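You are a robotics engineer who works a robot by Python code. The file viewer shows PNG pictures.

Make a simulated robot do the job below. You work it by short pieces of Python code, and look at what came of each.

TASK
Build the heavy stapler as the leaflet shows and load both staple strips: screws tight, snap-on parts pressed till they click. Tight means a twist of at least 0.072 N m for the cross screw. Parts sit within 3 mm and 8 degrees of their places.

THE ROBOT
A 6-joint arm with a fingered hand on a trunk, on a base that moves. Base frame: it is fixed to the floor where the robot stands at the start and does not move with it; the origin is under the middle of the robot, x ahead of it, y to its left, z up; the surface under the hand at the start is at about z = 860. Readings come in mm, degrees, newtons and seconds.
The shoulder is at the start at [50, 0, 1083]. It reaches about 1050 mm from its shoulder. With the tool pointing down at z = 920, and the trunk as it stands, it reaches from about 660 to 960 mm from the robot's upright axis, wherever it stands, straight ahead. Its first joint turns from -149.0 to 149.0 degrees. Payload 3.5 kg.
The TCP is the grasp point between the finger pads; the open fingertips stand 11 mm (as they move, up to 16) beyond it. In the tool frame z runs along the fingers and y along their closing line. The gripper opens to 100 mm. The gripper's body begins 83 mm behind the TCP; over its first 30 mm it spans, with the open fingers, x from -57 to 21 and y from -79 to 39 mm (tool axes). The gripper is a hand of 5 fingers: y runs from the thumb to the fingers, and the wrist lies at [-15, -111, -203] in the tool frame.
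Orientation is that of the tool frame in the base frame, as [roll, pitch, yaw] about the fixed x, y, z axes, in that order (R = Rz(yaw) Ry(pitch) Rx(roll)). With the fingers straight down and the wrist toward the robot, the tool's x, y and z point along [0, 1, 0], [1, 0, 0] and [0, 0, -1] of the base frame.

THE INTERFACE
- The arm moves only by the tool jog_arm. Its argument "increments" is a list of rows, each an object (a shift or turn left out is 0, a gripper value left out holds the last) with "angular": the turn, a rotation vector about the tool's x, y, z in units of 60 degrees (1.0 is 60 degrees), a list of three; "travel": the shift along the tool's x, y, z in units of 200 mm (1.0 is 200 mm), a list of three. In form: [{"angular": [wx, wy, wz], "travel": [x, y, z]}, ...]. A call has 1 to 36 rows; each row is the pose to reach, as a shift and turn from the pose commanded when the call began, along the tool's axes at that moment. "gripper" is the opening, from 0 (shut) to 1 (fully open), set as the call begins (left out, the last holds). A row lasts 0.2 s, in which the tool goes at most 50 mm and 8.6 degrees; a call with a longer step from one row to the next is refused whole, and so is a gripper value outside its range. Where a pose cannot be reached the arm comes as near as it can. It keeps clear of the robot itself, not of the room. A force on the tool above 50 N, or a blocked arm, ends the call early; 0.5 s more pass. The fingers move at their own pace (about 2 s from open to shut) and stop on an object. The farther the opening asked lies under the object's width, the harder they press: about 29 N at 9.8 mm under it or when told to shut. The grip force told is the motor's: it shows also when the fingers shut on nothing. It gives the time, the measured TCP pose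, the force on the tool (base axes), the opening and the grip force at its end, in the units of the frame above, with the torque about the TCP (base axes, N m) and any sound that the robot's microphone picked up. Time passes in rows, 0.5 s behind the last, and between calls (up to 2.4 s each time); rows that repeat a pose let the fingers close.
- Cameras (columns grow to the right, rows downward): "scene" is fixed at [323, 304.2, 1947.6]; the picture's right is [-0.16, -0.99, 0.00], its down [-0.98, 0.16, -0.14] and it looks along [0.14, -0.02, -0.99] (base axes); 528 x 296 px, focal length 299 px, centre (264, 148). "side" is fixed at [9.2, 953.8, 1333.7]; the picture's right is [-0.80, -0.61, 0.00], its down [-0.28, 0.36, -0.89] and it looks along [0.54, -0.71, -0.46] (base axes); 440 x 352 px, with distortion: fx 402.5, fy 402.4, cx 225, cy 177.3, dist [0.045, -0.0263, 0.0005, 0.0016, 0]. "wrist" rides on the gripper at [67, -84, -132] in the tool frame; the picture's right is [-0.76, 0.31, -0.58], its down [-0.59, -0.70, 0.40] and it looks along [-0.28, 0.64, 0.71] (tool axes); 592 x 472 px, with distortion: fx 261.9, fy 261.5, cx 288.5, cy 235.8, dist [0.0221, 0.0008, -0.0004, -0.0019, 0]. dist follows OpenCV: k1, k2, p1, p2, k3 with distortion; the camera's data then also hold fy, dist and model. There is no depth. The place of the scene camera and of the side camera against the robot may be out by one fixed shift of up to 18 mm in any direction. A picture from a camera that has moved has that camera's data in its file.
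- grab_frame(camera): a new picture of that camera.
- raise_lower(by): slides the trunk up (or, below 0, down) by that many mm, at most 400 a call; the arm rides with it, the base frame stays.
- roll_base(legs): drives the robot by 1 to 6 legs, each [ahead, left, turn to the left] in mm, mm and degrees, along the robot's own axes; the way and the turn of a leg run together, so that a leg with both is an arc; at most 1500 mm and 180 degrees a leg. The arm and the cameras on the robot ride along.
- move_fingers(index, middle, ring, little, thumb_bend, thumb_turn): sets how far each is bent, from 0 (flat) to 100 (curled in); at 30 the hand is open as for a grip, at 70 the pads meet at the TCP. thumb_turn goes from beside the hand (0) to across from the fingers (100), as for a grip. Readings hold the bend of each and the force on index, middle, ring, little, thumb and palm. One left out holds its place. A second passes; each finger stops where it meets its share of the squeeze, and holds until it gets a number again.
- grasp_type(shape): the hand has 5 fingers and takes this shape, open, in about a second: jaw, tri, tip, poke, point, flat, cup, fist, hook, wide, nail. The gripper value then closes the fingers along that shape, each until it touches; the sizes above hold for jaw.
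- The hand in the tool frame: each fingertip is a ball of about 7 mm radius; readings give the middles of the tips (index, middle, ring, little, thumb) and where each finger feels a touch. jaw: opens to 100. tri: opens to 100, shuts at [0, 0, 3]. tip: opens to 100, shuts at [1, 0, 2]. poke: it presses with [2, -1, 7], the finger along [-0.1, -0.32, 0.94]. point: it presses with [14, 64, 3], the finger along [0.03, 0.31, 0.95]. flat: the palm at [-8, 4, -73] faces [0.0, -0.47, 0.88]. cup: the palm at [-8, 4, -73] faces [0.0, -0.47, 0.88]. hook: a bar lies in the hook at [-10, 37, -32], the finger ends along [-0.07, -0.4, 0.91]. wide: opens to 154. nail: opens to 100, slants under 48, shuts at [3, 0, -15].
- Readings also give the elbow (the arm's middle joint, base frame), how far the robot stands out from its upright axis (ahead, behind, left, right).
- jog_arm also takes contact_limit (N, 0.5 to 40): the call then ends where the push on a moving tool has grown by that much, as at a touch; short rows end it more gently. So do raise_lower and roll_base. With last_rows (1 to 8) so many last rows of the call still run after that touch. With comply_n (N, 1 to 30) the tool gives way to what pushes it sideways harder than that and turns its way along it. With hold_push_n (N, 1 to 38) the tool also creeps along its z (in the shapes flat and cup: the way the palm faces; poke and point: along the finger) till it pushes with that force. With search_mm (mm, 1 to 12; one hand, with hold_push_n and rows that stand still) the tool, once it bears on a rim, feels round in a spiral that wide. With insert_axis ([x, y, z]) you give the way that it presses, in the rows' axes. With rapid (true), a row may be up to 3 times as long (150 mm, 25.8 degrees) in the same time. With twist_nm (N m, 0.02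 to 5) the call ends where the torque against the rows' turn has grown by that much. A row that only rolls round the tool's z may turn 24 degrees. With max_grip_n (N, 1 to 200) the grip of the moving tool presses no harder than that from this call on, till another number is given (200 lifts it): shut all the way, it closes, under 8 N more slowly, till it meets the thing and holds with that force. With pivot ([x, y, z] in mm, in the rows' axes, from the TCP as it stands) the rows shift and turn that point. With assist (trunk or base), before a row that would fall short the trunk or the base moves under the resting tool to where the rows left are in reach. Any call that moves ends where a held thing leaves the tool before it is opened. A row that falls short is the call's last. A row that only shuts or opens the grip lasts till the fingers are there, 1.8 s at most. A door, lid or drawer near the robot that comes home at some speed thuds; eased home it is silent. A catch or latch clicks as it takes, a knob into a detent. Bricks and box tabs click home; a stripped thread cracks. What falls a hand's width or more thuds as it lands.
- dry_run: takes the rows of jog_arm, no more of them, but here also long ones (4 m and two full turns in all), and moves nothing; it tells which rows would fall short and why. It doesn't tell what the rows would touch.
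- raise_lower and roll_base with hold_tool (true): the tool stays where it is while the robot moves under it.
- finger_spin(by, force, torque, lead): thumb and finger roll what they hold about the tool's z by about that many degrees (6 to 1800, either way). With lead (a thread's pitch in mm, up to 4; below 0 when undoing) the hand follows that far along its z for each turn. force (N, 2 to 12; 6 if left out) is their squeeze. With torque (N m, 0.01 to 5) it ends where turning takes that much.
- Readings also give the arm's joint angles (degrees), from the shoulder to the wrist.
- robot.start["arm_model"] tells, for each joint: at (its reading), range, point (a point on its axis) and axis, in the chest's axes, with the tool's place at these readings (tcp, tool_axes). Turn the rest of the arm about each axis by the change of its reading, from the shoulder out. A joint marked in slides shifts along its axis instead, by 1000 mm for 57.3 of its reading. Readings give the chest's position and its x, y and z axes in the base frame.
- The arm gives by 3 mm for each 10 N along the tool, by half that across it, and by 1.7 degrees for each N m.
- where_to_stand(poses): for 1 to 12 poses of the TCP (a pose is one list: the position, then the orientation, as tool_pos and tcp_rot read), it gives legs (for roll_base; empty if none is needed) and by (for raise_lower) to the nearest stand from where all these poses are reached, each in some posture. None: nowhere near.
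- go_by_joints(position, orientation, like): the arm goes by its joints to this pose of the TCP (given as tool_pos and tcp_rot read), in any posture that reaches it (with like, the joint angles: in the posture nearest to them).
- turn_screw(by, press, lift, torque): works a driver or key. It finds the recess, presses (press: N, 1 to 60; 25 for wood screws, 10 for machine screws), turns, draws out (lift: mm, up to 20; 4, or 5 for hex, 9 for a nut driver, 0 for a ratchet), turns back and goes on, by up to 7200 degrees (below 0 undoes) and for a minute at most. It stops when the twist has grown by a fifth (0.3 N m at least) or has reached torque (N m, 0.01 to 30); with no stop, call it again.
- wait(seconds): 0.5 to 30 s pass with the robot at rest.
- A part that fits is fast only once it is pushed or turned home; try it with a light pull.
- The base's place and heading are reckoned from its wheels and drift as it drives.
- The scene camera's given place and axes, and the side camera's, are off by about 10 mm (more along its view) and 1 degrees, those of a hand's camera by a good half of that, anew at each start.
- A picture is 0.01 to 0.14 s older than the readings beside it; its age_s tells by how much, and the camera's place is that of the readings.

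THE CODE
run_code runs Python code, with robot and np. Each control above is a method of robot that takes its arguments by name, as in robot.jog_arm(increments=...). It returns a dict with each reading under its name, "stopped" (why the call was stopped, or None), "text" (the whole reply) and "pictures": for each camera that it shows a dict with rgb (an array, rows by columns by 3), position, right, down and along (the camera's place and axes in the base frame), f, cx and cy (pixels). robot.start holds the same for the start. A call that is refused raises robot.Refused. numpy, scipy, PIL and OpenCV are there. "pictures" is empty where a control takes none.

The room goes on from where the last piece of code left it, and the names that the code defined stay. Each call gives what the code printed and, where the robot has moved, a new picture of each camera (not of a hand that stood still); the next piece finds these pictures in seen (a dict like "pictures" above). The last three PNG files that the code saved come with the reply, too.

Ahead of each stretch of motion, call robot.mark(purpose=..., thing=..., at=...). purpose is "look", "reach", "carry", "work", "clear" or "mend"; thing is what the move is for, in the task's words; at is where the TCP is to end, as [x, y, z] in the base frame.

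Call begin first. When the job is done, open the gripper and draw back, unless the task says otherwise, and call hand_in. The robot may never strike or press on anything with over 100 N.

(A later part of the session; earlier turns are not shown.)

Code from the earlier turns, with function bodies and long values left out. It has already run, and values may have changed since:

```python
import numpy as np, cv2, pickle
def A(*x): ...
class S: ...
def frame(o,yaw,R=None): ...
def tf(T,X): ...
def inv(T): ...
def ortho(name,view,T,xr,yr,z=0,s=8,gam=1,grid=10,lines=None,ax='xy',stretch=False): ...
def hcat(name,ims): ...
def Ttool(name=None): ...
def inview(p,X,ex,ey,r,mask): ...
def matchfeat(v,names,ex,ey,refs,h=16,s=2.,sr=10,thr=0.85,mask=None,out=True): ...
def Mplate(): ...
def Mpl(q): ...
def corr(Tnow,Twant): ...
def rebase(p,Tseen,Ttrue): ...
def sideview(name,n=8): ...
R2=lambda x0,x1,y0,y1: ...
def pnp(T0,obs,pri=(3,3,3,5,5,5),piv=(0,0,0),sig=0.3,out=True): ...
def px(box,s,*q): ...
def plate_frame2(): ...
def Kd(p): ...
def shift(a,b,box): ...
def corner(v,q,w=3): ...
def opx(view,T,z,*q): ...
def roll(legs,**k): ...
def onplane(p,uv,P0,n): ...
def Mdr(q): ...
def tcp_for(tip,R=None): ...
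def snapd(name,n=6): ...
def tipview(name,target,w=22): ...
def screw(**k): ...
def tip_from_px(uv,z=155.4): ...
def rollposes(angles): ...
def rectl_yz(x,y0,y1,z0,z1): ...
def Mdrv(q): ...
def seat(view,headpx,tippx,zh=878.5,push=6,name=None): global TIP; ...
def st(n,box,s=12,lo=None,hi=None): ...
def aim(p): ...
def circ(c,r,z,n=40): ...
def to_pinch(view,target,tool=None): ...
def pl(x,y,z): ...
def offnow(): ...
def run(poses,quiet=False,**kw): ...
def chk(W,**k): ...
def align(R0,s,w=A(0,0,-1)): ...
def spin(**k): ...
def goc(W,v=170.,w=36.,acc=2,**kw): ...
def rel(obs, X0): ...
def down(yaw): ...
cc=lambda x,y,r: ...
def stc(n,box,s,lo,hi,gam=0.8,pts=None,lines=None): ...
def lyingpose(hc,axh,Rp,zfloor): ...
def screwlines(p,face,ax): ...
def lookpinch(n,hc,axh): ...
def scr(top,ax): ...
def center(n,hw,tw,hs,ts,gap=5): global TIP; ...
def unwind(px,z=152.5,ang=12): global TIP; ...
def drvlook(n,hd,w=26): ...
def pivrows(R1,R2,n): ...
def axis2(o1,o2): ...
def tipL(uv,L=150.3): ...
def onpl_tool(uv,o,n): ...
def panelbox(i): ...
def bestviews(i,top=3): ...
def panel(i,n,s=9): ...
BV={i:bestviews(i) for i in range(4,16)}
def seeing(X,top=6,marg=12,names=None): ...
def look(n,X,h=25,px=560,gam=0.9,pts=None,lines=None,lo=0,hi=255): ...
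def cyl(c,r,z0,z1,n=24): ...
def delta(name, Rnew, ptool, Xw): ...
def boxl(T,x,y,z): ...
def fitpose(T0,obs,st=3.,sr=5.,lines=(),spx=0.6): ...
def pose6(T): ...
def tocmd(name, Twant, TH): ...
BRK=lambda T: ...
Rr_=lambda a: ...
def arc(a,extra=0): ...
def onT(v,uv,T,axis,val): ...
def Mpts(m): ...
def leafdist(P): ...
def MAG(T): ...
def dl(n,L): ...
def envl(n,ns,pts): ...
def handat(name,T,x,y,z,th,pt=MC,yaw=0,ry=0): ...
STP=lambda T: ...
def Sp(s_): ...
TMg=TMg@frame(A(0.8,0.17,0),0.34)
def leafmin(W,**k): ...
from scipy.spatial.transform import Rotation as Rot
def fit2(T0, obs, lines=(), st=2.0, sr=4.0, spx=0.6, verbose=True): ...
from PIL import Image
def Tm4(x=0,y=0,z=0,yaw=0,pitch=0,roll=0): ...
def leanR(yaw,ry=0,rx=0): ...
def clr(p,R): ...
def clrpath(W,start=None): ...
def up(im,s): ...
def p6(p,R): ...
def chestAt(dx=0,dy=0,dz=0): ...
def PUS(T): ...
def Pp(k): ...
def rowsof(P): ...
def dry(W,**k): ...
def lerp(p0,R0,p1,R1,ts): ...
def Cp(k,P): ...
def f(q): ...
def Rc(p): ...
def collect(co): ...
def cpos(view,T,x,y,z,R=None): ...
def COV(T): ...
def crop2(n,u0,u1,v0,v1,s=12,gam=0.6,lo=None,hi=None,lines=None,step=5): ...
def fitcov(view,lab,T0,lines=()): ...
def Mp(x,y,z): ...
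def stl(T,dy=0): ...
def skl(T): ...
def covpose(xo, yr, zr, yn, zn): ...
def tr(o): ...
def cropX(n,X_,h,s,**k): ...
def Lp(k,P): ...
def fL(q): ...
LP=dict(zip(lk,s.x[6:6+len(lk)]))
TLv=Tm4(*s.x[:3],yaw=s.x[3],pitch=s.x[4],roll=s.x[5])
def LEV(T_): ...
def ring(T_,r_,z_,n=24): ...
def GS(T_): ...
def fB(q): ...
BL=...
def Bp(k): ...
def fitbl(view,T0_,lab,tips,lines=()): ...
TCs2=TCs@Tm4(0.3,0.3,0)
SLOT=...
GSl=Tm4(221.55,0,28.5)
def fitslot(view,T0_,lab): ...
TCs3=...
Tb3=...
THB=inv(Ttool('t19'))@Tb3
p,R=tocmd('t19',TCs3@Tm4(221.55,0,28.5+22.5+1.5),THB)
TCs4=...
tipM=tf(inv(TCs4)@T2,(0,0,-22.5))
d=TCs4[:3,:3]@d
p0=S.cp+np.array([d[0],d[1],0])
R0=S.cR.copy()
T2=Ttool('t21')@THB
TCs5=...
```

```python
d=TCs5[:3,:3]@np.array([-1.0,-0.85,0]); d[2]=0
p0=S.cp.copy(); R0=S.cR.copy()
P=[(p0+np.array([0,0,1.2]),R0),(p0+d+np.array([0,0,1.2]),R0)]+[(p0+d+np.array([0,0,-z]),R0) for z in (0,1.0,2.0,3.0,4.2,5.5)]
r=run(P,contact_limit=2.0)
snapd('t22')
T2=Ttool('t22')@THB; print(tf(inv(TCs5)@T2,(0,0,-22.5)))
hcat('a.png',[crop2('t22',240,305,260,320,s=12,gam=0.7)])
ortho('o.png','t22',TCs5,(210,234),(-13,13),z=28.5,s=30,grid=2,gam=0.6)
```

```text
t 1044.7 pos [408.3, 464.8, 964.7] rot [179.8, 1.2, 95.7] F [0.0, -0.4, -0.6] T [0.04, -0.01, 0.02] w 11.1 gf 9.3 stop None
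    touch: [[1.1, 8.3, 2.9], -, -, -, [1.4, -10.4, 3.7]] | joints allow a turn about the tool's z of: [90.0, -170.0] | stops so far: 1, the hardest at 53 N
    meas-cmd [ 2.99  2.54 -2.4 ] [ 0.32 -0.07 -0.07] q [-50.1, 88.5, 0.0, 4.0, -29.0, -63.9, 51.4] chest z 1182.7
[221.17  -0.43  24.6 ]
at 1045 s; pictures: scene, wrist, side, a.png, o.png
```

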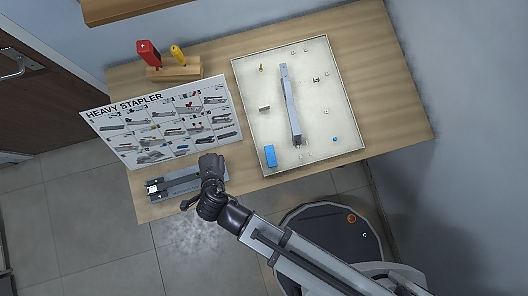

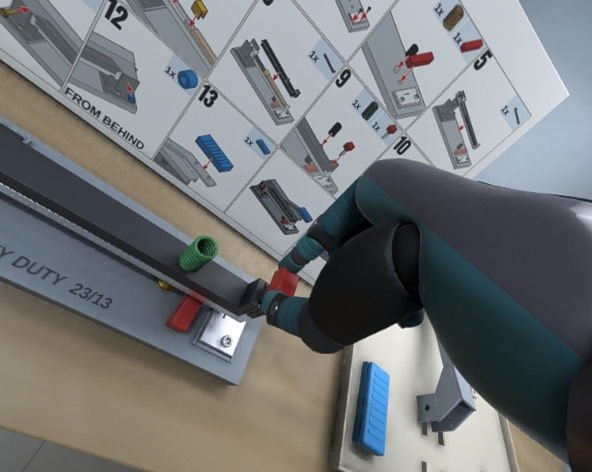

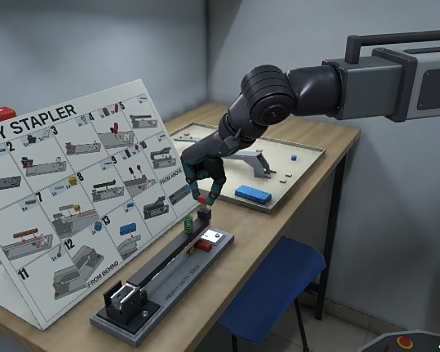

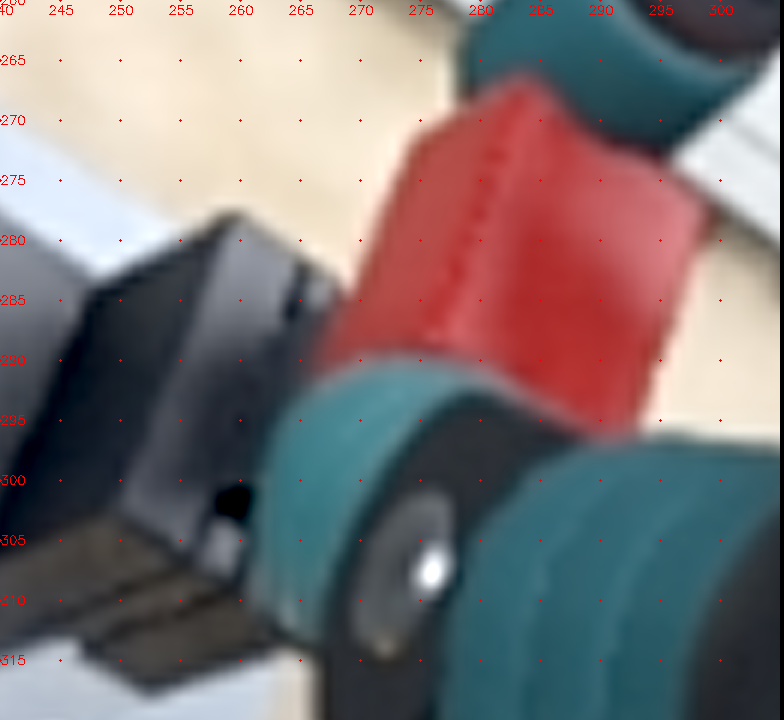

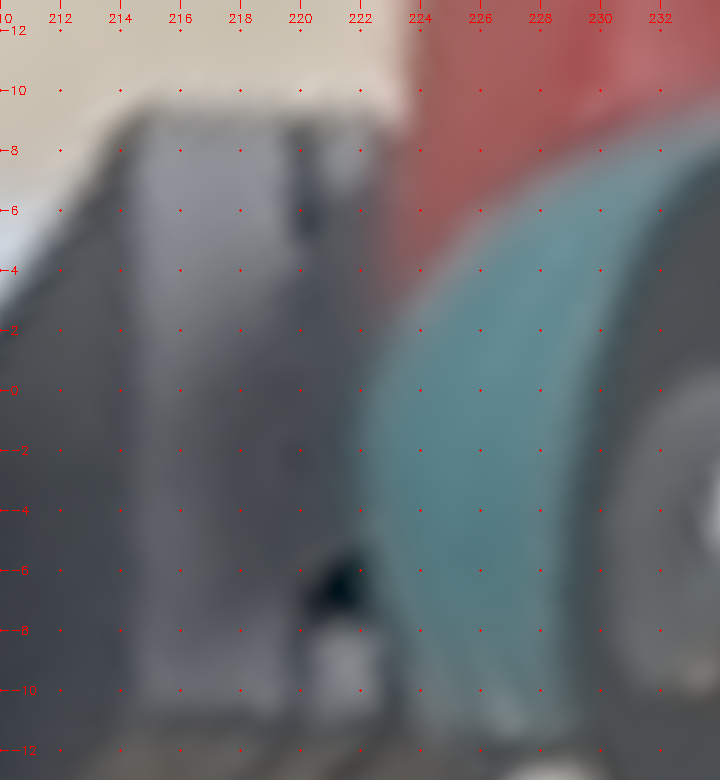

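```python
p0=S.cp.copy(); R0=S.cR.copy()
r=run([(p0+np.array([0,0,-z]),R0) for z in np.arange(2,20.1,1.8)],contact_limit=2.5)
snapd('t23')
T2=Ttool('t23')@THB; print(pose6(inv(TCs5)@T2))
hcat('a.png',[crop2('t23',240,305,255,320,s=12,gam=0.7,lines=BL(T2)[:12]+SLOT(TCs5)),crop2('t23',240,305,255,320,s=12,gam=0.7)])
```

```text
t 1047.7 pos [407.0, 464.0, 947.1] rot [179.8, 1.2, 95.7] F [-0.4, -0.9, 1.2] T [0.0, 0.01, -0.02] w 11.1 gf 9.6 stop stopped in row 11: the force on the tool changed by as much as was asked; the commanded pose now lies on the row's line, as far along as the tool got
    touch: [[0.4, 7.7, 2.9], -, -, -, [0.5, -9.6, 2.9]] | joints allow a turn about the tool's z of: [90.0, -170.0] | stops so far: 1, the hardest at 53 N | stopped in row 11: the force on the tool changed by as much as was asked; the commanded pose now lies on the row's line, as far along as the tool got
    meas-cmd [ 3.   3.  -2.2] [ 0.32 -0.07 -0.07] q [-50.1, 86.6, 0.0, 4.0, -29.4, -62.2, 52.5] chest z 1182.7
[221.88  -1.5   29.69  -0.01   0.2   -0.42]
at 1048 s; pictures: scene, wrist, side, a.png
```

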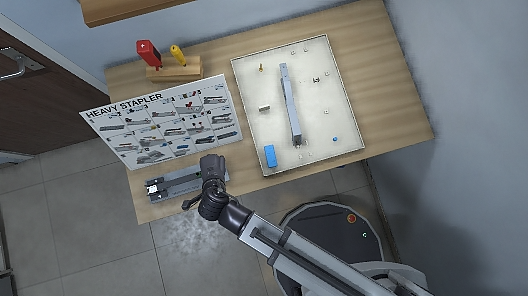

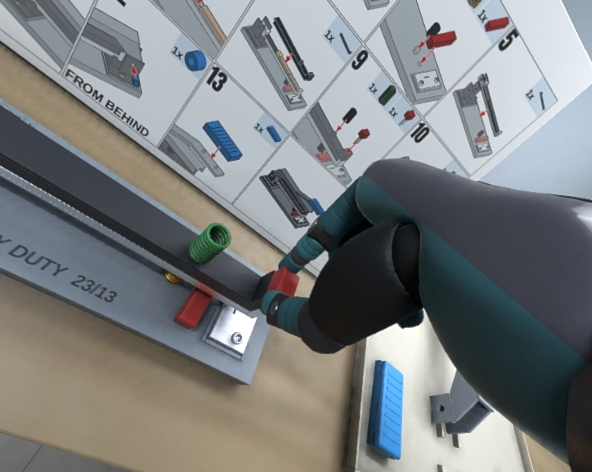

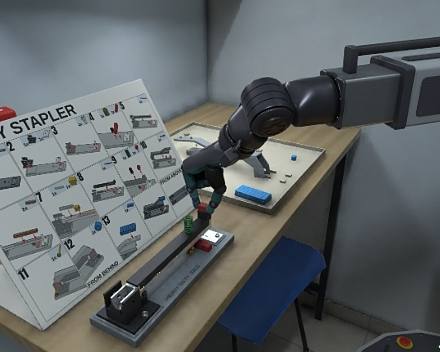

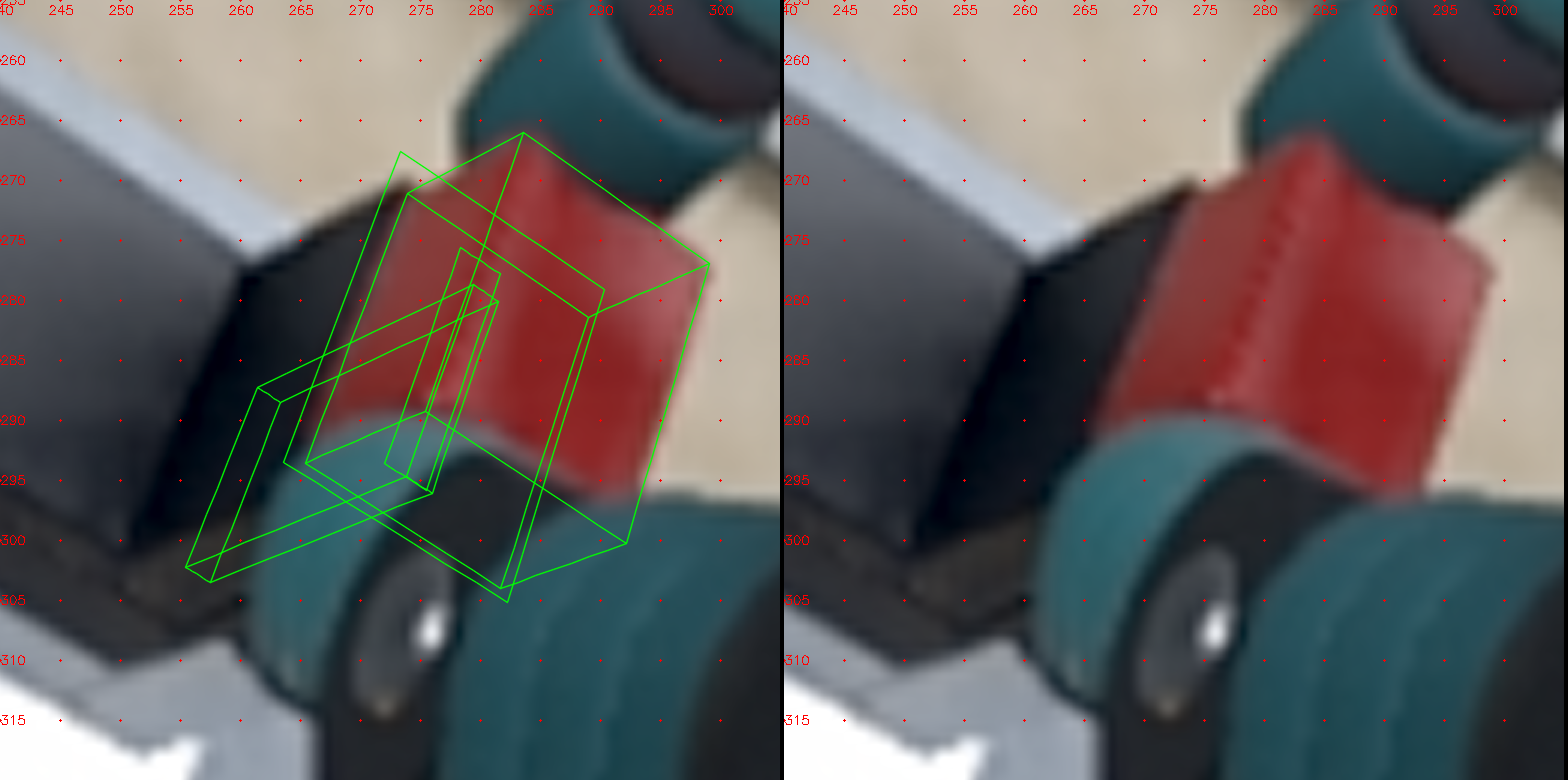

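```python
print(LP)
print(S.cp, S.last['tool_pos'] if 'tool_pos' in S.last else S.last.keys())
ims=[panel(i,BV[i][0][1]) for i in range(11,16)]
print([np.array(i).shape for i in ims])
hcat('pan.png',ims[:3]); hcat('pan2.png',ims[3:])
```

```text
{'w': np.float64(14.374641759238395), 'c0': np.float64(-13.583164632404998), 'c1': np.float64(16.165251316554556), 'zb': np.float64(-11.125408146268308), 'zm': np.float64(14.076267587094295), 'xt': np.float64(4.501840268820676), 'zt': np.float64(45.96587771563898), 'xe': np.float64(239.66009791261112), 'zf': np.float64(33.00529453469949), 'xg': np.float64(46.15338947944159), 'xr0': np.float64(122.22791403437328), 'xr1': np.float64(206.3719951202327), 'zh': np.float64(76.95553115841753), 'xh': np.float64(280.6503409570817), 'wh': np.float64(11.722330446914357), 'xp1': np.float64(223.83828173921162), 'xp2': np.float64(263.6917935079016), 'zp': np.float64(82.78924437888105)}
[404.  461.  949.3] [407.0, 464.0, 947.1]
[(828, 801, 3), (828, 801, 3), (828, 801, 3), (828, 801, 3), (828, 801, 3)]
at 1048 s; pictures: pan2.png
```

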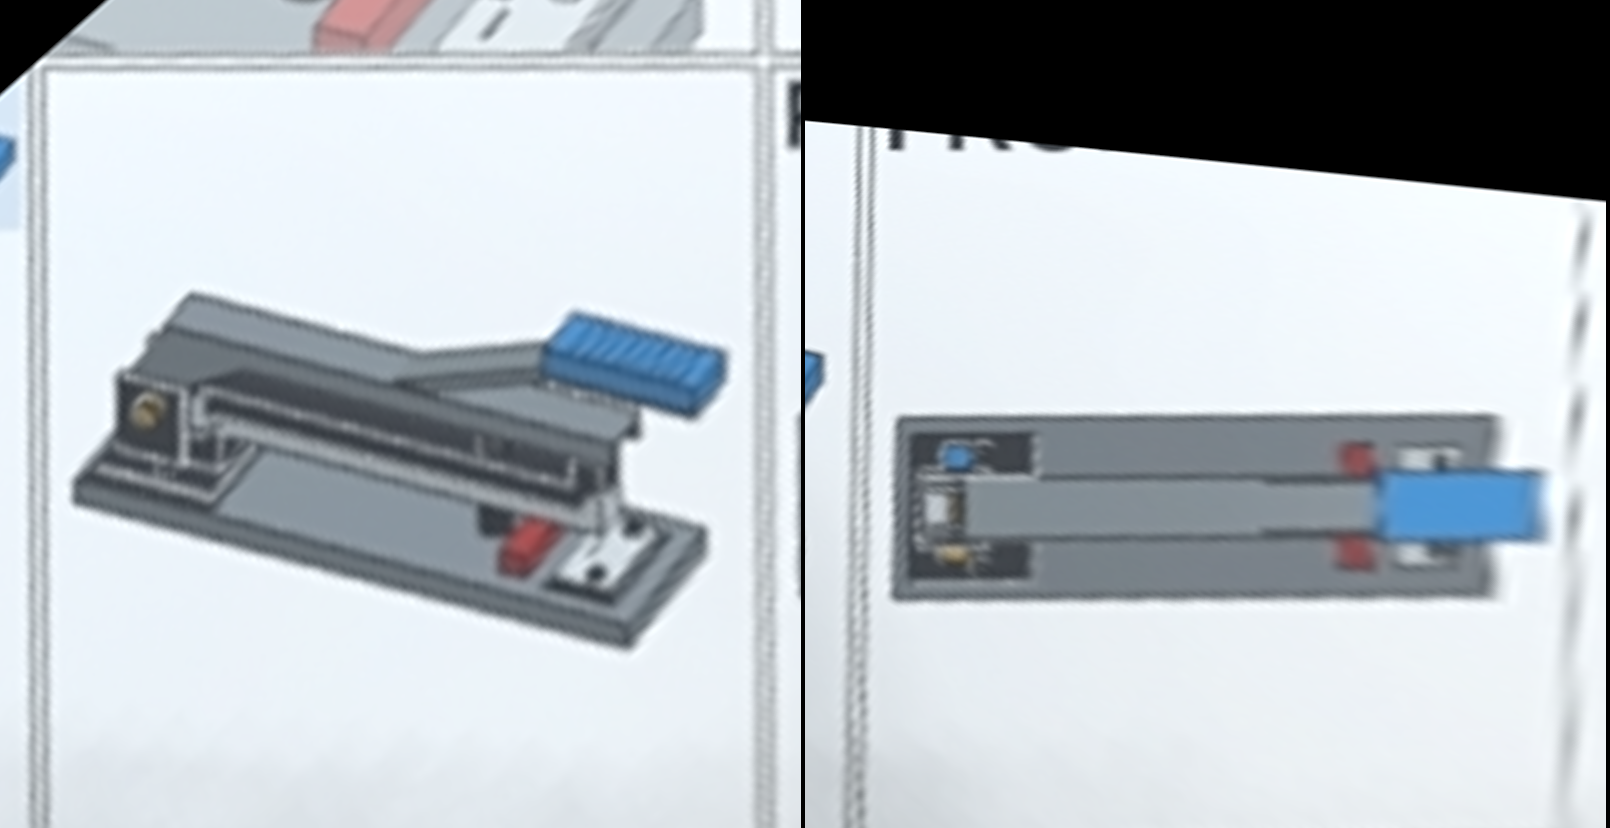

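```python
ims=[panel(i,BV[i][0][1]) for i in range(9,14)]
hcat('pan.png',ims[:2]); hcat('pan2.png',ims[2:4]); hcat('pan3.png',ims[4:])
```

```text
at 1048 s; pictures: pan.png, pan2.png, pan3.png
```

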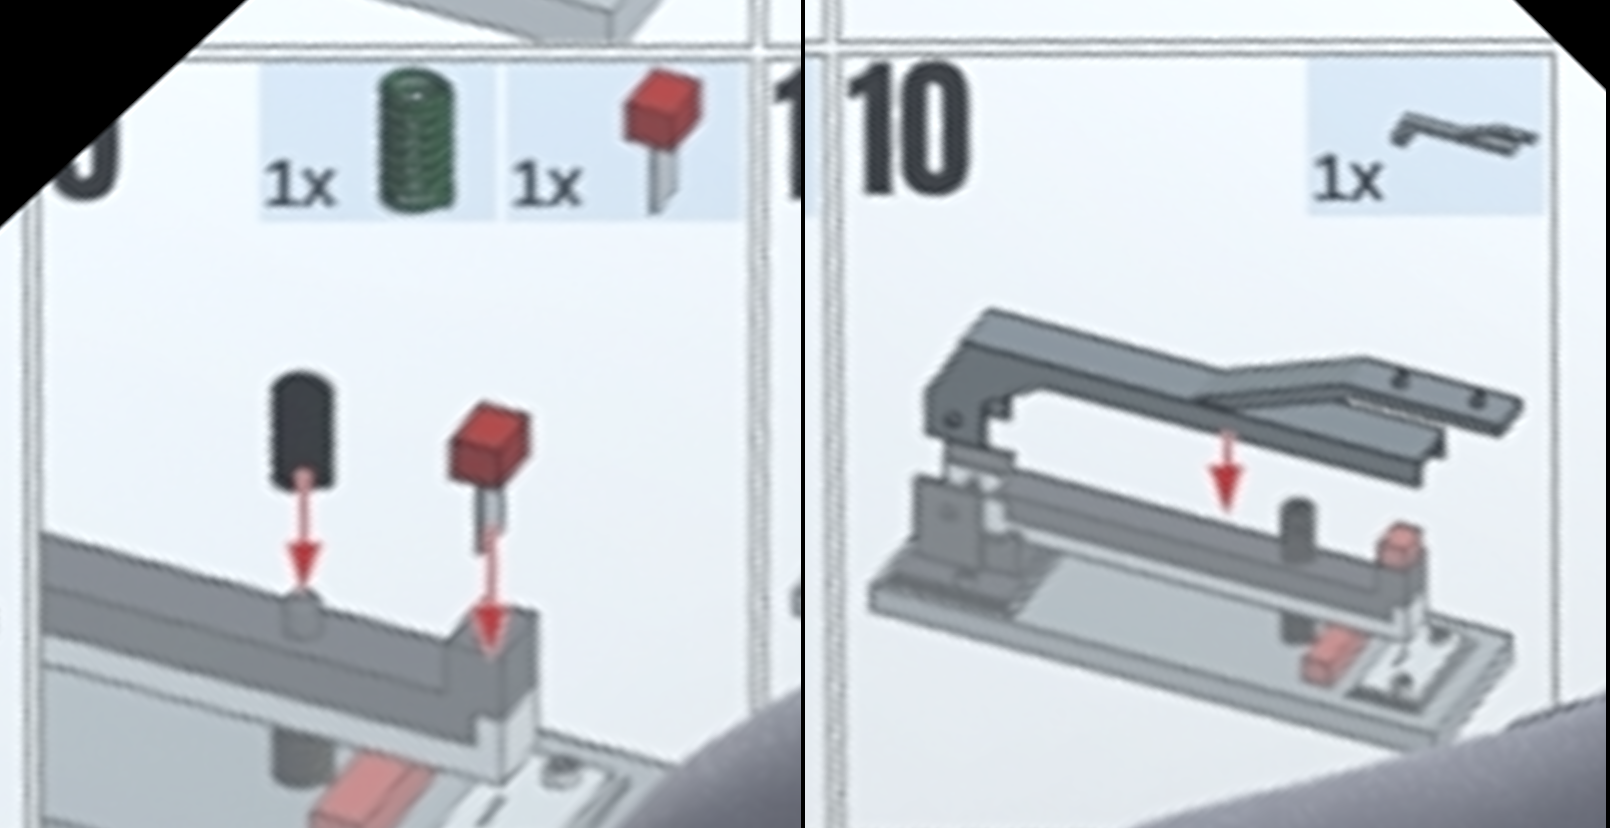

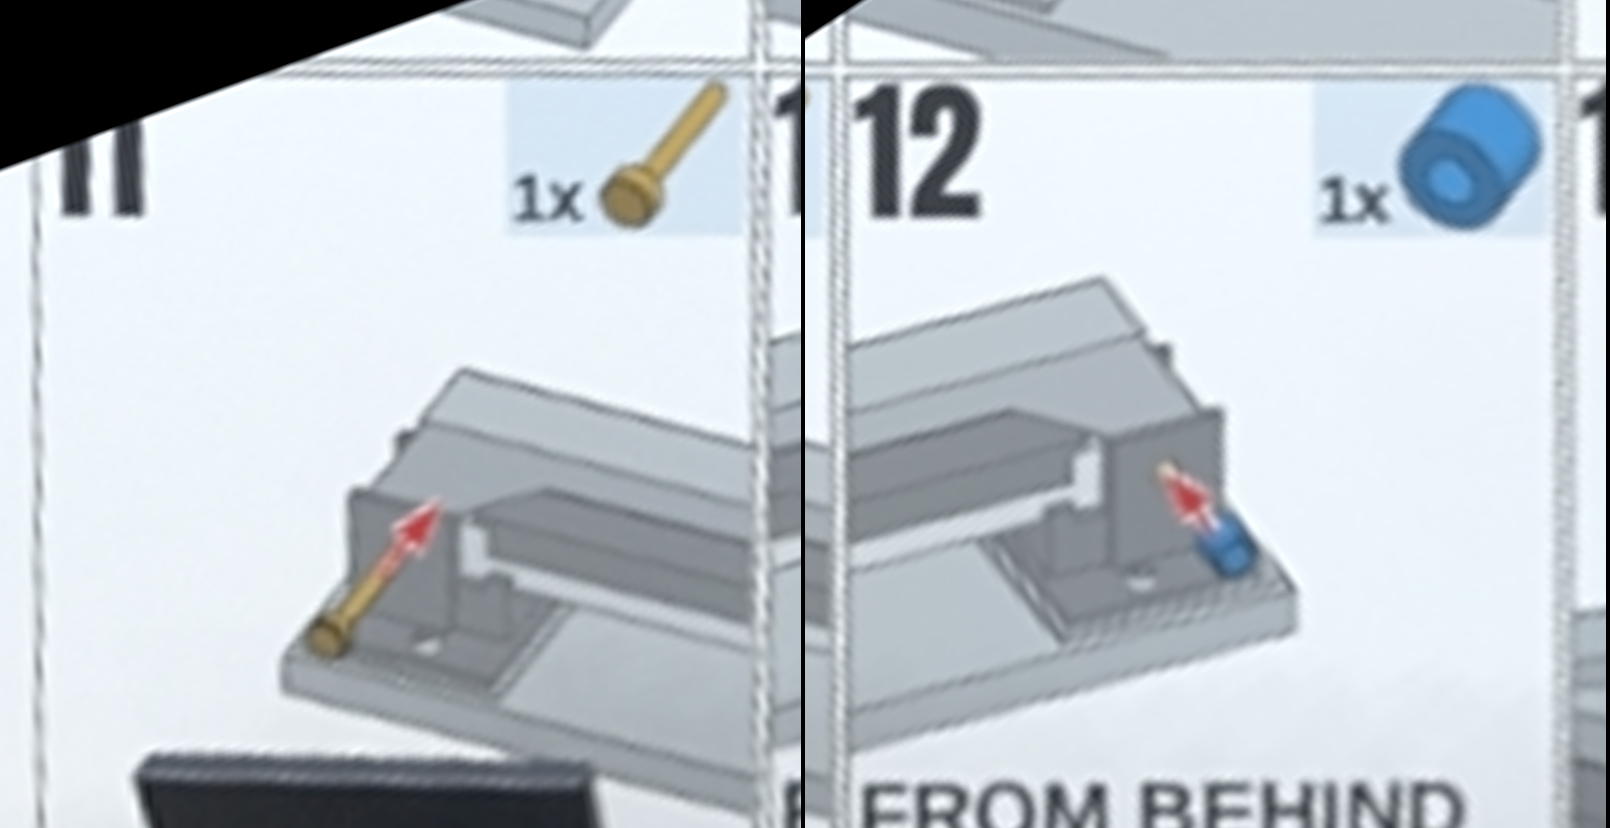

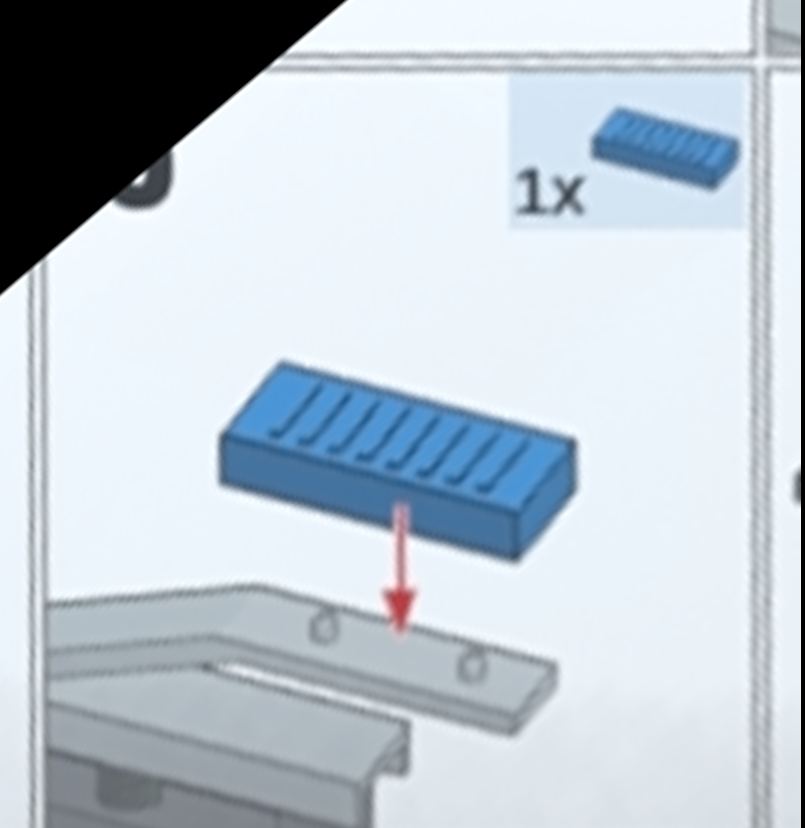

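```python
print(S.last['opening'] if 'opening' in S.last else [k for k in S.last])
robot.mark(purpose='clear',thing='driver blade',at=[407,464,985])
r=run([(S.cp,S.cR)],gripper=0.26)
print(r['stopped'])
```

```text
['stopped', 'text', 'time_s', 'tool_pos', 'tcp_rot', 'ft_force', 'wrist_torque', 'grip_width', 'gripper_force', 'shape', 'bend', 'finger forces', 'fingertips', 'touch', 'joint angles', 'elbow', "joints allow a turn about the tool's z of", 'trunk travel left (down, up)', 'robot x, y, heading', 'stands out', 'chest position', 'chest axes', 'stops so far', 'stopped in row 11', 'pictures']
t 1049.3 pos [407.0, 463.9, 946.6] rot [179.8, 1.2, 95.7] F [-0.8, -0.1, 0.6] T [-0.03, -0.01, -0.01] w 27.8 gf 0.0 stop None
    mean force: [-0.02, 0.19, 0.34] | joints allow a turn about the tool's z of: [90.0, -170.0] | stops so far: 1, the hardest at 53 N
    meas-cmd [ 3.   2.9 -2.7] [ 0.32 -0.07 -0.07] q [-50.1, 86.6, 0.0, 4.0, -29.5, -62.2, 52.5] chest z 1182.7
None
at 1049 s; pictures: scene, wrist, side
```

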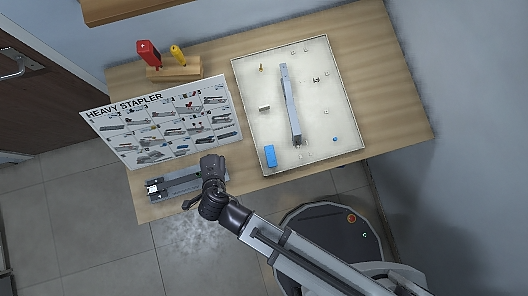

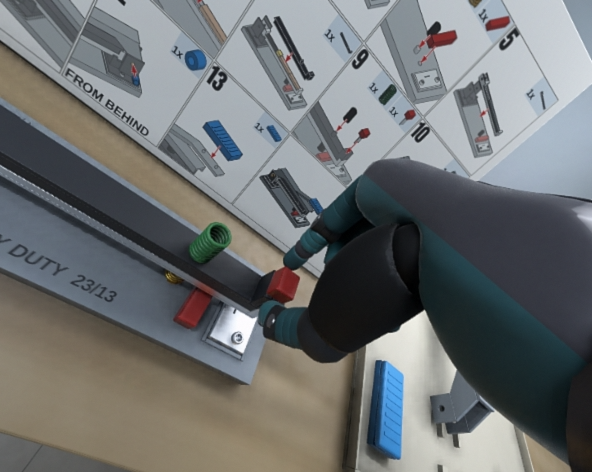

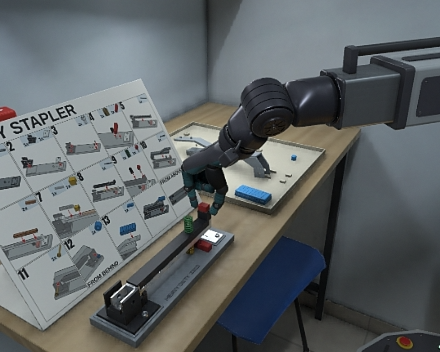

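```python
snapd('u0',4)
print(pose6(TLv),pose6(TMg))
# earlier tri fingertips
for n,v in list(S.views.items())[-60:]:
    if 'tips' in v:
        t=(np.array(v['tips'])-v['tp'])@v['tR']
        print(n,v['tp'].round(),t.round(0).tolist())
```

```text
.0, -524.0, 978.0], [-464.0, -532.0, 986.0], [-467.0, -499.0, 920.0]]
r16 [395. 548. 919.] [[-441.0, -486.0, 920.0], [-437.0, -504.0, 917.0], [-463.0, -524.0, 978.0], [-459.0, -532.0, 985.0], [-462.0, -500.0, 919.0]]
r17 [396. 546. 919.] [[-438.0, -486.0, 921.0], [-434.0, -503.0, 918.0], [-460.0, -524.0, 978.0], [-456.0, -532.0, 986.0], [-460.0, -501.0, 920.0]]
s0 [394. 545. 955.] [[-429.0, -478.0, 957.0], [-426.0, -495.0, 958.0], [-457.0, -516.0, 1001.0], [-454.0, -525.0, 1011.0], [-465.0, -495.0, 959.0]]
s1 [722. 265. 971.] [[883.0, -20.0, 855.0], [913.0, -80.0, 882.0], [930.0, -82.0, 887.0], [940.0, -78.0, 895.0], [911.0, -128.0, 847.0]]
s2 [760. 327. 901.] [[935.0, 441.0, 640.0], [975.0, 431.0, 666.0], [989.0, 441.0, 670.0], [996.0, 449.0, 677.0], [964.0, 421.0, 633.0]]
s3 [762. 328. 887.] [[934.0, 439.0, 627.0], [971.0, 431.0, 652.0], [986.0, 440.0, 656.0], [992.0, 449.0, 663.0], [959.0, 422.0, 618.0]]
s4 [761. 326. 880.] [[930.0, 440.0, 622.0], [968.0, 432.0, 646.0], [983.0, 441.0, 651.0], [989.0, 450.0, 657.0], [955.0, 422.0, 613.0]]
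s5 [761. 326. 880.] [[933.0, 438.0, 621.0], [973.0, 429.0, 655.0], [986.0, 440.0, 658.0], [993.0, 446.0, 666.0], [952.0, 425.0, 613.0]]
s6 [761. 326. 914.] [[943.0, 438.0, 653.0], [985.0, 431.0, 694.0], [998.0, 440.0, 696.0], [1003.0, 449.0, 701.0], [962.0, 426.0, 645.0]]
s7 [598. 266. 998.] [[650.0, -40.0, 994.0], [669.0, -62.0, 1045.0], [684.0, -62.0, 1052.0], [691.0, -56.0, 1058.0], [660.0, -62.0, 993.0]]
s8 [596. 269. 997.] [[649.0, -43.0, 994.0], [668.0, -65.0, 1045.0], [683.0, -64.0, 1051.0], [690.0, -59.0, 1059.0], [658.0, -66.0, 994.0]]
s9 [385. 597. 941.] [[-210.0, -462.0, 1055.0], [-217.0, -476.0, 1112.0], [-218.0, -491.0, 1119.0], [-212.0, -499.0, 1124.0], [-233.0, -466.0, 1063.0]]
s10 [387. 598. 928.] [[-211.0, -472.0, 1041.0], [-218.0, -486.0, 1097.0], [-219.0, -501.0, 1104.0], [-213.0, -510.0, 1109.0], [-234.0, -475.0, 1048.0]]
s11 [387. 597. 915.] [[-215.0, -471.0, 1028.0], [-222.0, -486.0, 1084.0], [-223.0, -501.0, 1091.0], [-217.0, -509.0, 1097.0], [-238.0, -475.0, 1035.0]]
s12 [388. 596. 917.] [[-213.0, -472.0, 1030.0], [-220.0, -486.0, 1086.0], [-221.0, -501.0, 1093.0], [-215.0, -510.0, 1098.0], [-236.0, -475.0, 1037.0]]
s13 [387. 597. 957.] [[-196.0, -471.0, 1065.0], [-212.0, -485.0, 1109.0], [-212.0, -499.0, 1117.0], [-206.0, -509.0, 1123.0], [-230.0, -475.0, 1077.0]]
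s14 [699. 104. 935.] [[687.0, 28.0, 939.0], [705.0, 28.0, 935.0], [726.0, -40.0, 980.0], [737.0, -37.0, 988.0], [708.0, -81.0, 937.0]]
s15 [711. 107. 916.] [[688.0, -57.0, 925.0], [705.0, -52.0, 926.0], [724.0, -103.0, 968.0], [734.0, -100.0, 976.0], [703.0, -118.0, 923.0]]
s16 [713. 100. 892.] [[710.0, 7.0, 886.0], [728.0, 9.0, 888.0], [747.0, -23.0, 932.0], [756.0, -21.0, 939.0], [723.0, -27.0, 888.0]]
s17 [712. 102. 885.] [[710.0, 7.0, 880.0], [728.0, 9.0, 881.0], [747.0, -23.0, 925.0], [755.0, -21.0, 933.0], [723.0, -27.0, 882.0]]
s18 [712. 101. 878.] [[709.0, 7.0, 872.0], [727.0, 9.0, 874.0], [746.0, -22.0, 918.0], [755.0, -21.0, 925.0], [722.0, -27.0, 874.0]]
s19 [712. 103. 878.] [[710.0, -2.0, 874.0], [729.0, 1.0, 872.0], [746.0, -27.0, 925.0], [754.0, -24.0, 935.0], [722.0, -24.0, 875.0]]
s20 [712. 103. 905.] [[709.0, -1.0, 901.0], [729.0, 1.0, 899.0], [745.0, -27.0, 957.0], [755.0, -23.0, 966.0], [722.0, -23.0, 902.0]]
s21 [385. 629. 934.] [[-563.0, -456.0, 932.0], [-560.0, -473.0, 931.0], [-588.0, -492.0, 989.0], [-583.0, -501.0, 998.0], [-583.0, -469.0, 932.0]]
s22 [384. 631. 928.] [[-570.0, -445.0, 928.0], [-567.0, -462.0, 927.0], [-595.0, -480.0, 986.0], [-591.0, -489.0, 994.0], [-590.0, -457.0, 928.0]]
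s23 [384. 631. 919.] [[-569.0, -444.0, 919.0], [-565.0, -463.0, 919.0], [-595.0, -480.0, 977.0], [-591.0, -488.0, 985.0], [-589.0, -457.0, 920.0]]
s24 [384. 630. 961.] [[-559.0, -442.0, 961.0], [-557.0, -459.0, 960.0], [-591.0, -479.0, 1004.0], [-589.0, -488.0, 1013.0], [-596.0, -458.0, 962.0]]
s25 [385. 633. 960.] [[-562.0, -441.0, 961.0], [-560.0, -459.0, 960.0], [-594.0, -478.0, 1005.0], [-591.0, -488.0, 1013.0], [-598.0, -458.0, 962.0]]
s26 [582. 294. 919.] [[720.0, -214.0, 824.0], [737.0, -212.0, 820.0], [762.0, -247.0, 861.0], [772.0, -245.0, 868.0], [735.0, -251.0, 823.0]]
s27 [582. 294. 878.] [[714.0, -216.0, 783.0], [731.0, -214.0, 780.0], [756.0, -249.0, 821.0], [766.0, -247.0, 828.0], [729.0, -253.0, 782.0]]
s28 [583. 294. 878.] [[716.0, -221.0, 782.0], [733.0, -218.0, 780.0], [758.0, -252.0, 832.0], [768.0, -248.0, 839.0], [727.0, -251.0, 781.0]]
s29 [562. 289. 878.] [[696.0, -218.0, 785.0], [713.0, -216.0, 783.0], [737.0, -247.0, 839.0], [747.0, -246.0, 844.0], [707.0, -248.0, 784.0]]
s30 [582. 292. 877.] [[716.0, -218.0, 781.0], [732.0, -216.0, 780.0], [758.0, -249.0, 830.0], [766.0, -247.0, 839.0], [726.0, -249.0, 782.0]]
s31 [582. 291. 928.] [[722.0, -216.0, 832.0], [739.0, -214.0, 829.0], [764.0, -247.0, 886.0], [774.0, -243.0, 893.0], [733.0, -247.0, 832.0]]
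s32 [396. 545. 944.] [[606.0, 459.0, 859.0], [602.0, 475.0, 860.0], [643.0, 494.0, 913.0], [640.0, 503.0, 922.0], [635.0, 472.0, 856.0]]
s33 [394. 541. 931.] [[598.0, 439.0, 858.0], [594.0, 455.0, 859.0], [635.0, 473.0, 913.0], [632.0, 482.0, 922.0], [627.0, 450.0, 855.0]]
s34 [395. 541. 925.] [[603.0, 427.0, 855.0], [599.0, 444.0, 856.0], [640.0, 460.0, 910.0], [637.0, 469.0, 919.0], [632.0, 438.0, 852.0]]
s35 [396. 542. 925.] [[613.0, 423.0, 850.0], [610.0, 440.0, 851.0], [651.0, 456.0, 905.0], [649.0, 465.0, 914.0], [642.0, 435.0, 847.0]]
s36 [396. 542. 929.] [[618.0, 431.0, 846.0], [616.0, 447.0, 847.0], [658.0, 464.0, 901.0], [655.0, 473.0, 909.0], [648.0, 443.0, 842.0]]
s37 [396. 541. 923.] [[587.0, 428.0, 861.0], [585.0, 445.0, 863.0], [625.0, 462.0, 918.0], [622.0, 470.0, 927.0], [617.0, 441.0, 859.0]]
s38 [396. 542. 920.] [[591.0, 428.0, 857.0], [588.0, 445.0, 859.0], [628.0, 461.0, 914.0], [625.0, 470.0, 922.0], [620.0, 441.0, 855.0]]
t10 [441. 201. 923.] [[387.0, -268.0, 918.0], [405.0, -271.0, 918.0], [411.0, -311.0, 962.0], [422.0, -313.0, 970.0], [386.0, -311.0, 918.0]]
t11 [443. 198. 890.] [[386.0, -271.0, 885.0], [403.0, -276.0, 886.0], [412.0, -311.0, 930.0], [420.0, -312.0, 937.0], [388.0, -307.0, 886.0]]
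t12 [443. 198. 891.] [[388.0, -274.0, 886.0], [403.0, -279.0, 886.0], [412.0, -310.0, 935.0], [421.0, -312.0, 945.0], [390.0, -300.0, 886.0]]
t13 [400. 516. 964.] [[280.0, -576.0, 960.0], [297.0, -582.0, 958.0], [305.0, -613.0, 1017.0], [314.0, -613.0, 1025.0], [284.0, -601.0, 959.0]]
t14 [400. 515. 947.] [[281.0, -575.0, 943.0], [297.0, -581.0, 941.0], [305.0, -612.0, 1000.0], [314.0, -612.0, 1008.0], [284.0, -600.0, 942.0]]
t15 [685.  49. 931.] [[674.0, 86.0, 933.0], [693.0, 23.0, 962.0], [708.0, 18.0, 974.0], [718.0, 20.0, 982.0], [690.0, -25.0, 930.0]]
t16 [686.  49. 898.] [[682.0, 46.0, 897.0], [693.0, 21.0, 934.0], [709.0, 18.0, 942.0], [718.0, 19.0, 951.0], [684.0, 14.0, 898.0]]
t17 [686.  49. 898.] [[681.0, 44.0, 897.0], [694.0, 16.0, 944.0], [708.0, 15.0, 951.0], [717.0, 17.0, 961.0], [686.0, 16.0, 897.0]]
t18 [687.  49. 940.] [[682.0, 45.0, 939.0], [695.0, 17.0, 992.0], [710.0, 15.0, 998.0], [718.0, 18.0, 1006.0], [687.0, 16.0, 939.0]]
t19 [408. 467. 975.] [[-397.0, -456.0, 974.0], [-424.0, -469.0, 1027.0], [-426.0, -484.0, 1033.0], [-424.0, -493.0, 1041.0], [-426.0, -459.0, 975.0]]
t20 [408. 464. 971.] [[-388.0, -453.0, 974.0], [-414.0, -465.0, 1027.0], [-416.0, -480.0, 1033.0], [-413.0, -489.0, 1041.0], [-416.0, -455.0, 975.0]]
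t21 [409. 464. 970.] [[-388.0, -454.0, 974.0], [-415.0, -467.0, 1027.0], [-417.0, -481.0, 1032.0], [-414.0, -490.0, 1041.0], [-417.0, -457.0, 974.0]]
t22 [408. 465. 965.] [[-389.0, -453.0, 968.0], [-415.0, -466.0, 1021.0], [-417.0, -480.0, 1027.0], [-414.0, -490.0, 1035.0], [-418.0, -456.0, 968.0]]
t23 [407. 464. 947.] [[-388.0, -452.0, 950.0], [-415.0, -464.0, 1003.0], [-417.0, -479.0, 1009.0], [-414.0, -488.0, 1018.0], [-417.0, -455.0, 951.0]]
u0 [407. 464. 947.] [[-382.0, -452.0, 950.0], [-412.0, -464.0, 988.0], [-415.0, -479.0, 997.0], [-413.0, -489.0, 1005.0], [-423.0, -456.0, 951.0]]
at 1049 s; pictures: none, as the robot has not moved
```

```python
for n in ['t10','t11','t12','s15','s16','s19']: print(n,np.array(S.views[n]['tips']).round(0).tolist())
print(pose6(TLv),pose6(TMg))
XG=A(130,0,39.5)
pg=tf(TLv,XG); print(pg)
TLw=TMg@Tm4(0,0,12)
def camuv(p,R,X):
    c=p+R@A(67,-84,-132); rt=R@A(-0.76,0.31,-0.58); dn=R@A(-0.59,-0.70,0.40); al=R@A(-0.28,0.64,0.71)
    d=np.array(X)-c; return np.array([288.5+262*(d@rt)/(d@al),235.8+262*(d@dn)/(d@al)]).round(), round(np.linalg.norm(d))
for ry in (0,5,11.2):
    Rg=leanR(88.4,ry); Tt=frame(pg-Rg@A(0,0,3.4),0,Rg); TH=inv(Tt)@TLv
    Tp=TLw@inv(TH)
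    print(ry,'pick',Tt[:3,3].round(1),clr(Tt[:3,3],Rg),'place',Tp[:3,3].round(1),np.degrees(Rot.from_matrix(down(8).T@Tp[:3,:3]).as_rotvec()).round(1),clr(Tp[:3,3],Tp[:3,:3]))
    for X in [(0,-14.4,0),(-13.6,-14.4,-11),(16,-14.4,-11),(-13.6,14.4,-11)]: print('   ',camuv(Tp[:3,3],Tp[:3,:3],tf(TLw,A(*X))))
```

```text
t10 [[9.0, 20.0, 4.0], [-10.0, 21.0, 3.0], [-24.0, -17.0, -41.0], [-34.0, -16.0, -48.0], [0.0, -22.0, 3.0]]
t11 [[9.0, 17.0, 4.0], [-8.0, 16.0, 4.0], [-24.0, -17.0, -41.0], [-33.0, -16.0, -48.0], [0.0, -18.0, 3.0]]
t12 [[8.0, 12.0, 3.0], [-8.0, 10.0, 4.0], [-23.0, -18.0, -46.0], [-32.0, -18.0, -55.0], [0.0, -13.0, 4.0]]
s15 [[8.0, 29.0, 4.0], [-9.0, 32.0, 4.0], [-23.0, -17.0, -41.0], [-34.0, -15.0, -49.0], [0.0, -33.0, 3.0]]
s16 [[9.0, 17.0, 4.0], [-9.0, 17.0, 3.0], [-24.0, -17.0, -41.0], [-33.0, -16.0, -48.0], [-0.0, -18.0, 3.0]]
s19 [[10.0, 10.0, 2.0], [-9.0, 10.0, 4.0], [-23.0, -19.0, -49.0], [-31.0, -17.0, -58.0], [-0.0, -13.0, 2.0]]
[468.89 163.21 879.36   0.03  11.16  -1.64] [376.1  684.98 898.44  -0.43   0.25 -81.93]
[604.02 159.33 892.95]
0 pick [604.  159.3 896.3] (676, 313, 282, 138) place [394.7 556.7 952.7] [  0.5 -10.9  -0.2] (641, 312, 246, 99)
    (array([ 56., 177.]), 178)
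    (array([ 26., 166.]), 191)
    (array([ 82., 207.]), 185)
    (array([ 73., 140.]), 203)
5 pick [604.3 159.3 896.3] (694, 313, 282, 139) place [394.7 556.4 952.8] [ 0.5 -5.9 -0.1] (628, 312, 249, 101)
    (array([ 60., 191.]), 187)
    (array([ 34., 183.]), 201)
    (array([ 86., 219.]), 194)
    (array([ 77., 156.]), 213)
11.2 pick [604.7 159.3 896.3] (716, 315, 281, 141) place [394.8 556.1 952.8] [ 0.5  0.3 -0.1] (611, 312, 253, 102)
    (array([ 67., 208.]), 199)
    (array([ 45., 203.]), 213)
    (array([ 93., 232.]), 204)
    (array([ 84., 176.]), 224)
at 1049 s; pictures: none, as the robot has not moved
```

```python
RgL=leanR(88.4,11.2)
pgL=pg-RgL@A(0,0,3.4)
pre=pgL-RgL@A(0,0,50)-A(3,3,-3)
W=[(S.cp+A(0,0,38),None),(A(430,400,990),down(15)),(A(530,240,985),leanR(60,6)),(pre,RgL)]
print(dry(W)[:200],clrpath(W))
if dry(W).startswith('every'):
    robot.mark(purpose='reach',thing='lever',at=pre.round().tolist())
    r=goc(W,v=190,w=40)
    r=robot.grasp_type(shape='tri'); S.last=r
    snapd('u1',6)
    Image.fromarray(crop2('u1',0,592,0,472,s=2.5,gam=0.8,lines=LEV(TLv),step=1000)).save('a.png')
```

```text
would fall short: row 14, 15, 16 (row 14: the arm would meet the robot's body; short by 11.0 mm and 3.0 degrees; no clear posture reaches the last pose from here; it does with the base 0.0 mm ahead an {'dmin': np.int64(501), 'dmax': np.int64(718), 'wrist': np.int64(275), 'cam': np.int64(235), 'hand': np.int64(74), 'icam': 8, 'n': 16}
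at 1049 s; pictures: scene, wrist, side
```

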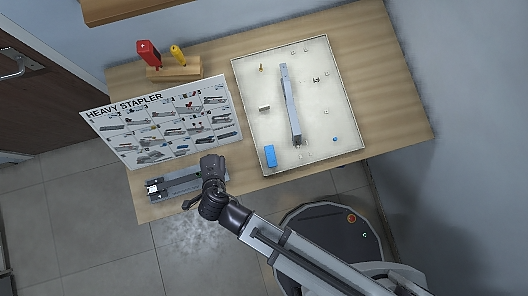

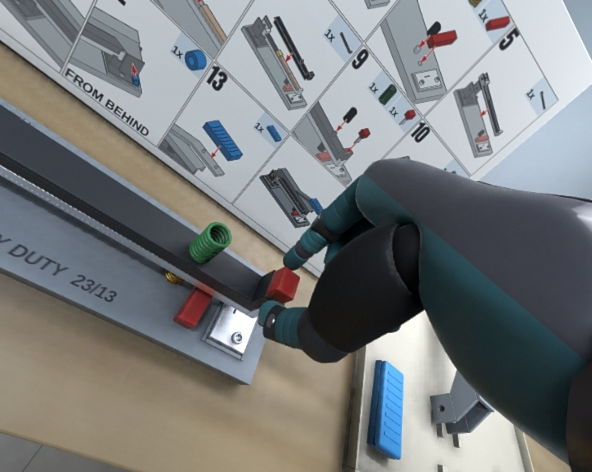

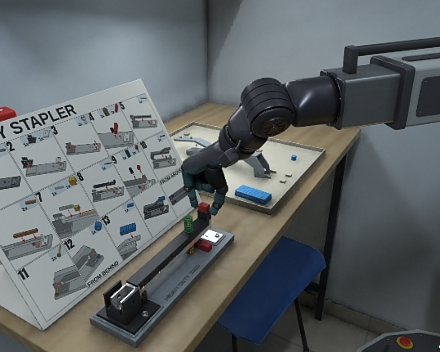

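```python
for ry in (0,3,6):
    Rg=leanR(88.4,ry); p=pg-Rg@A(0,0,3.4)-A(3,3,-3); pre=p-Rg@A(0,0,50)
    W=[(S.cp+A(0,0,38),None),(A(430,400,990),down(15)),(A(530,240,985),leanR(60,0)),(pre,Rg),(p,Rg),(p+A(0,0,70),Rg)]
    print(ry,dry(W)[:160])
```

```text
0 every row is in reach
fingertips at the last pose, as now bent (base frame): [[605.0, 180.0, 962.0], [613.0, 147.0, 1001.0], [627.0, 142.0, 1009.0], [637.0, 142
3 every row is in reach
fingertips at the last pose, as now bent (base frame): [[605.0, 180.0, 962.0], [615.0, 147.0, 1001.0], [629.0, 142.0, 1008.0], [640.0, 141
6 would fall short: row 18, 19 (row 18: the arm would meet the robot's body; short by 15.0 mm and 0.0 degrees; no clear posture reaches the last pose from here; i
at 1049 s; pictures: scene, wrist, side
```

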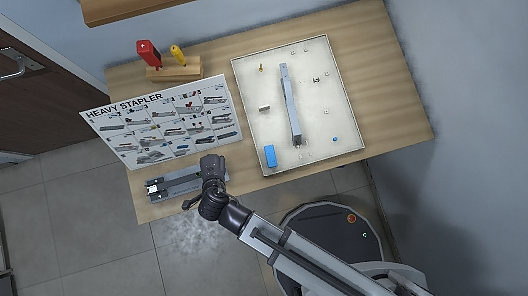

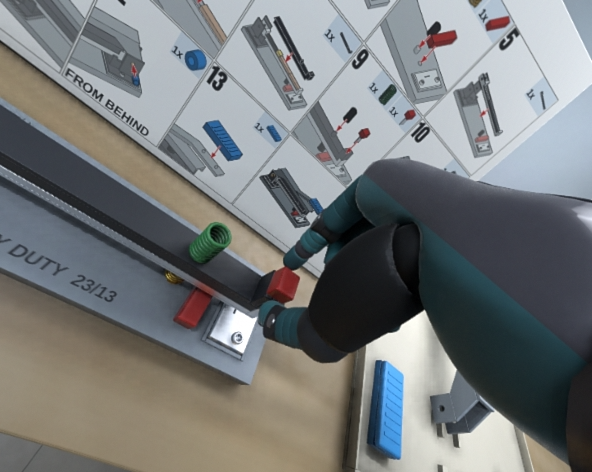

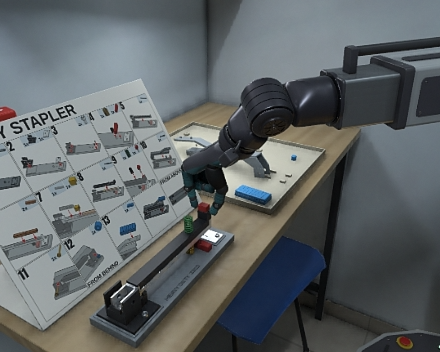

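```python
RgL=leanR(88.4,0)
pgL=pg-RgL@A(0,0,3.4)
pre=pgL-RgL@A(0,0,45)-A(3,3,-3)
W=[(S.cp+A(0,0,38),None),(A(430,400,990),down(15)),(A(530,240,985),leanR(60,0)),(pre,RgL)]
print(dry(W)[:30],clrpath(W))
if dry(W).startswith('every'):
    robot.mark(purpose='reach',thing='lever',at=pre.round().tolist())
    r=goc(W,v=190,w=40)
    r=robot.grasp_type(shape='tri'); S.last=r
    snapd('u1',6)
    Image.fromarray(crop2('u1',0,592,0,472,s=2.5,gam=0.8,lines=LEV(TLv),step=1000)).save('a.png')
```

```text
every row is in reach
fingerti {'dmin': np.int64(500), 'dmax': np.int64(668), 'wrist': np.int64(278), 'cam': np.int64(237), 'hand': np.int64(75), 'icam': 8, 'n': 16}
t 1053.0 pos [604.8, 161.1, 941.3] rot [179.8, 0.3, 178.2] F [-0.5, 0.1, 0.3] T [-0.01, 0.0, -0.01] w 27.8 gf 0.1 stop None
    joints allow a turn about the tool's z of: [210.0, -60.0] | stops so far: 1, the hardest at 53 N
    meas-cmd [ 3.78  4.77 -3.05] [ 0.19 -0.31 -0.2 ] q [-2.3, 86.6, 0.0, 10.9, 37.4, -84.6, -88.8] chest z 1182.6
at 1054 s; pictures: scene, wrist, side, a.png
```

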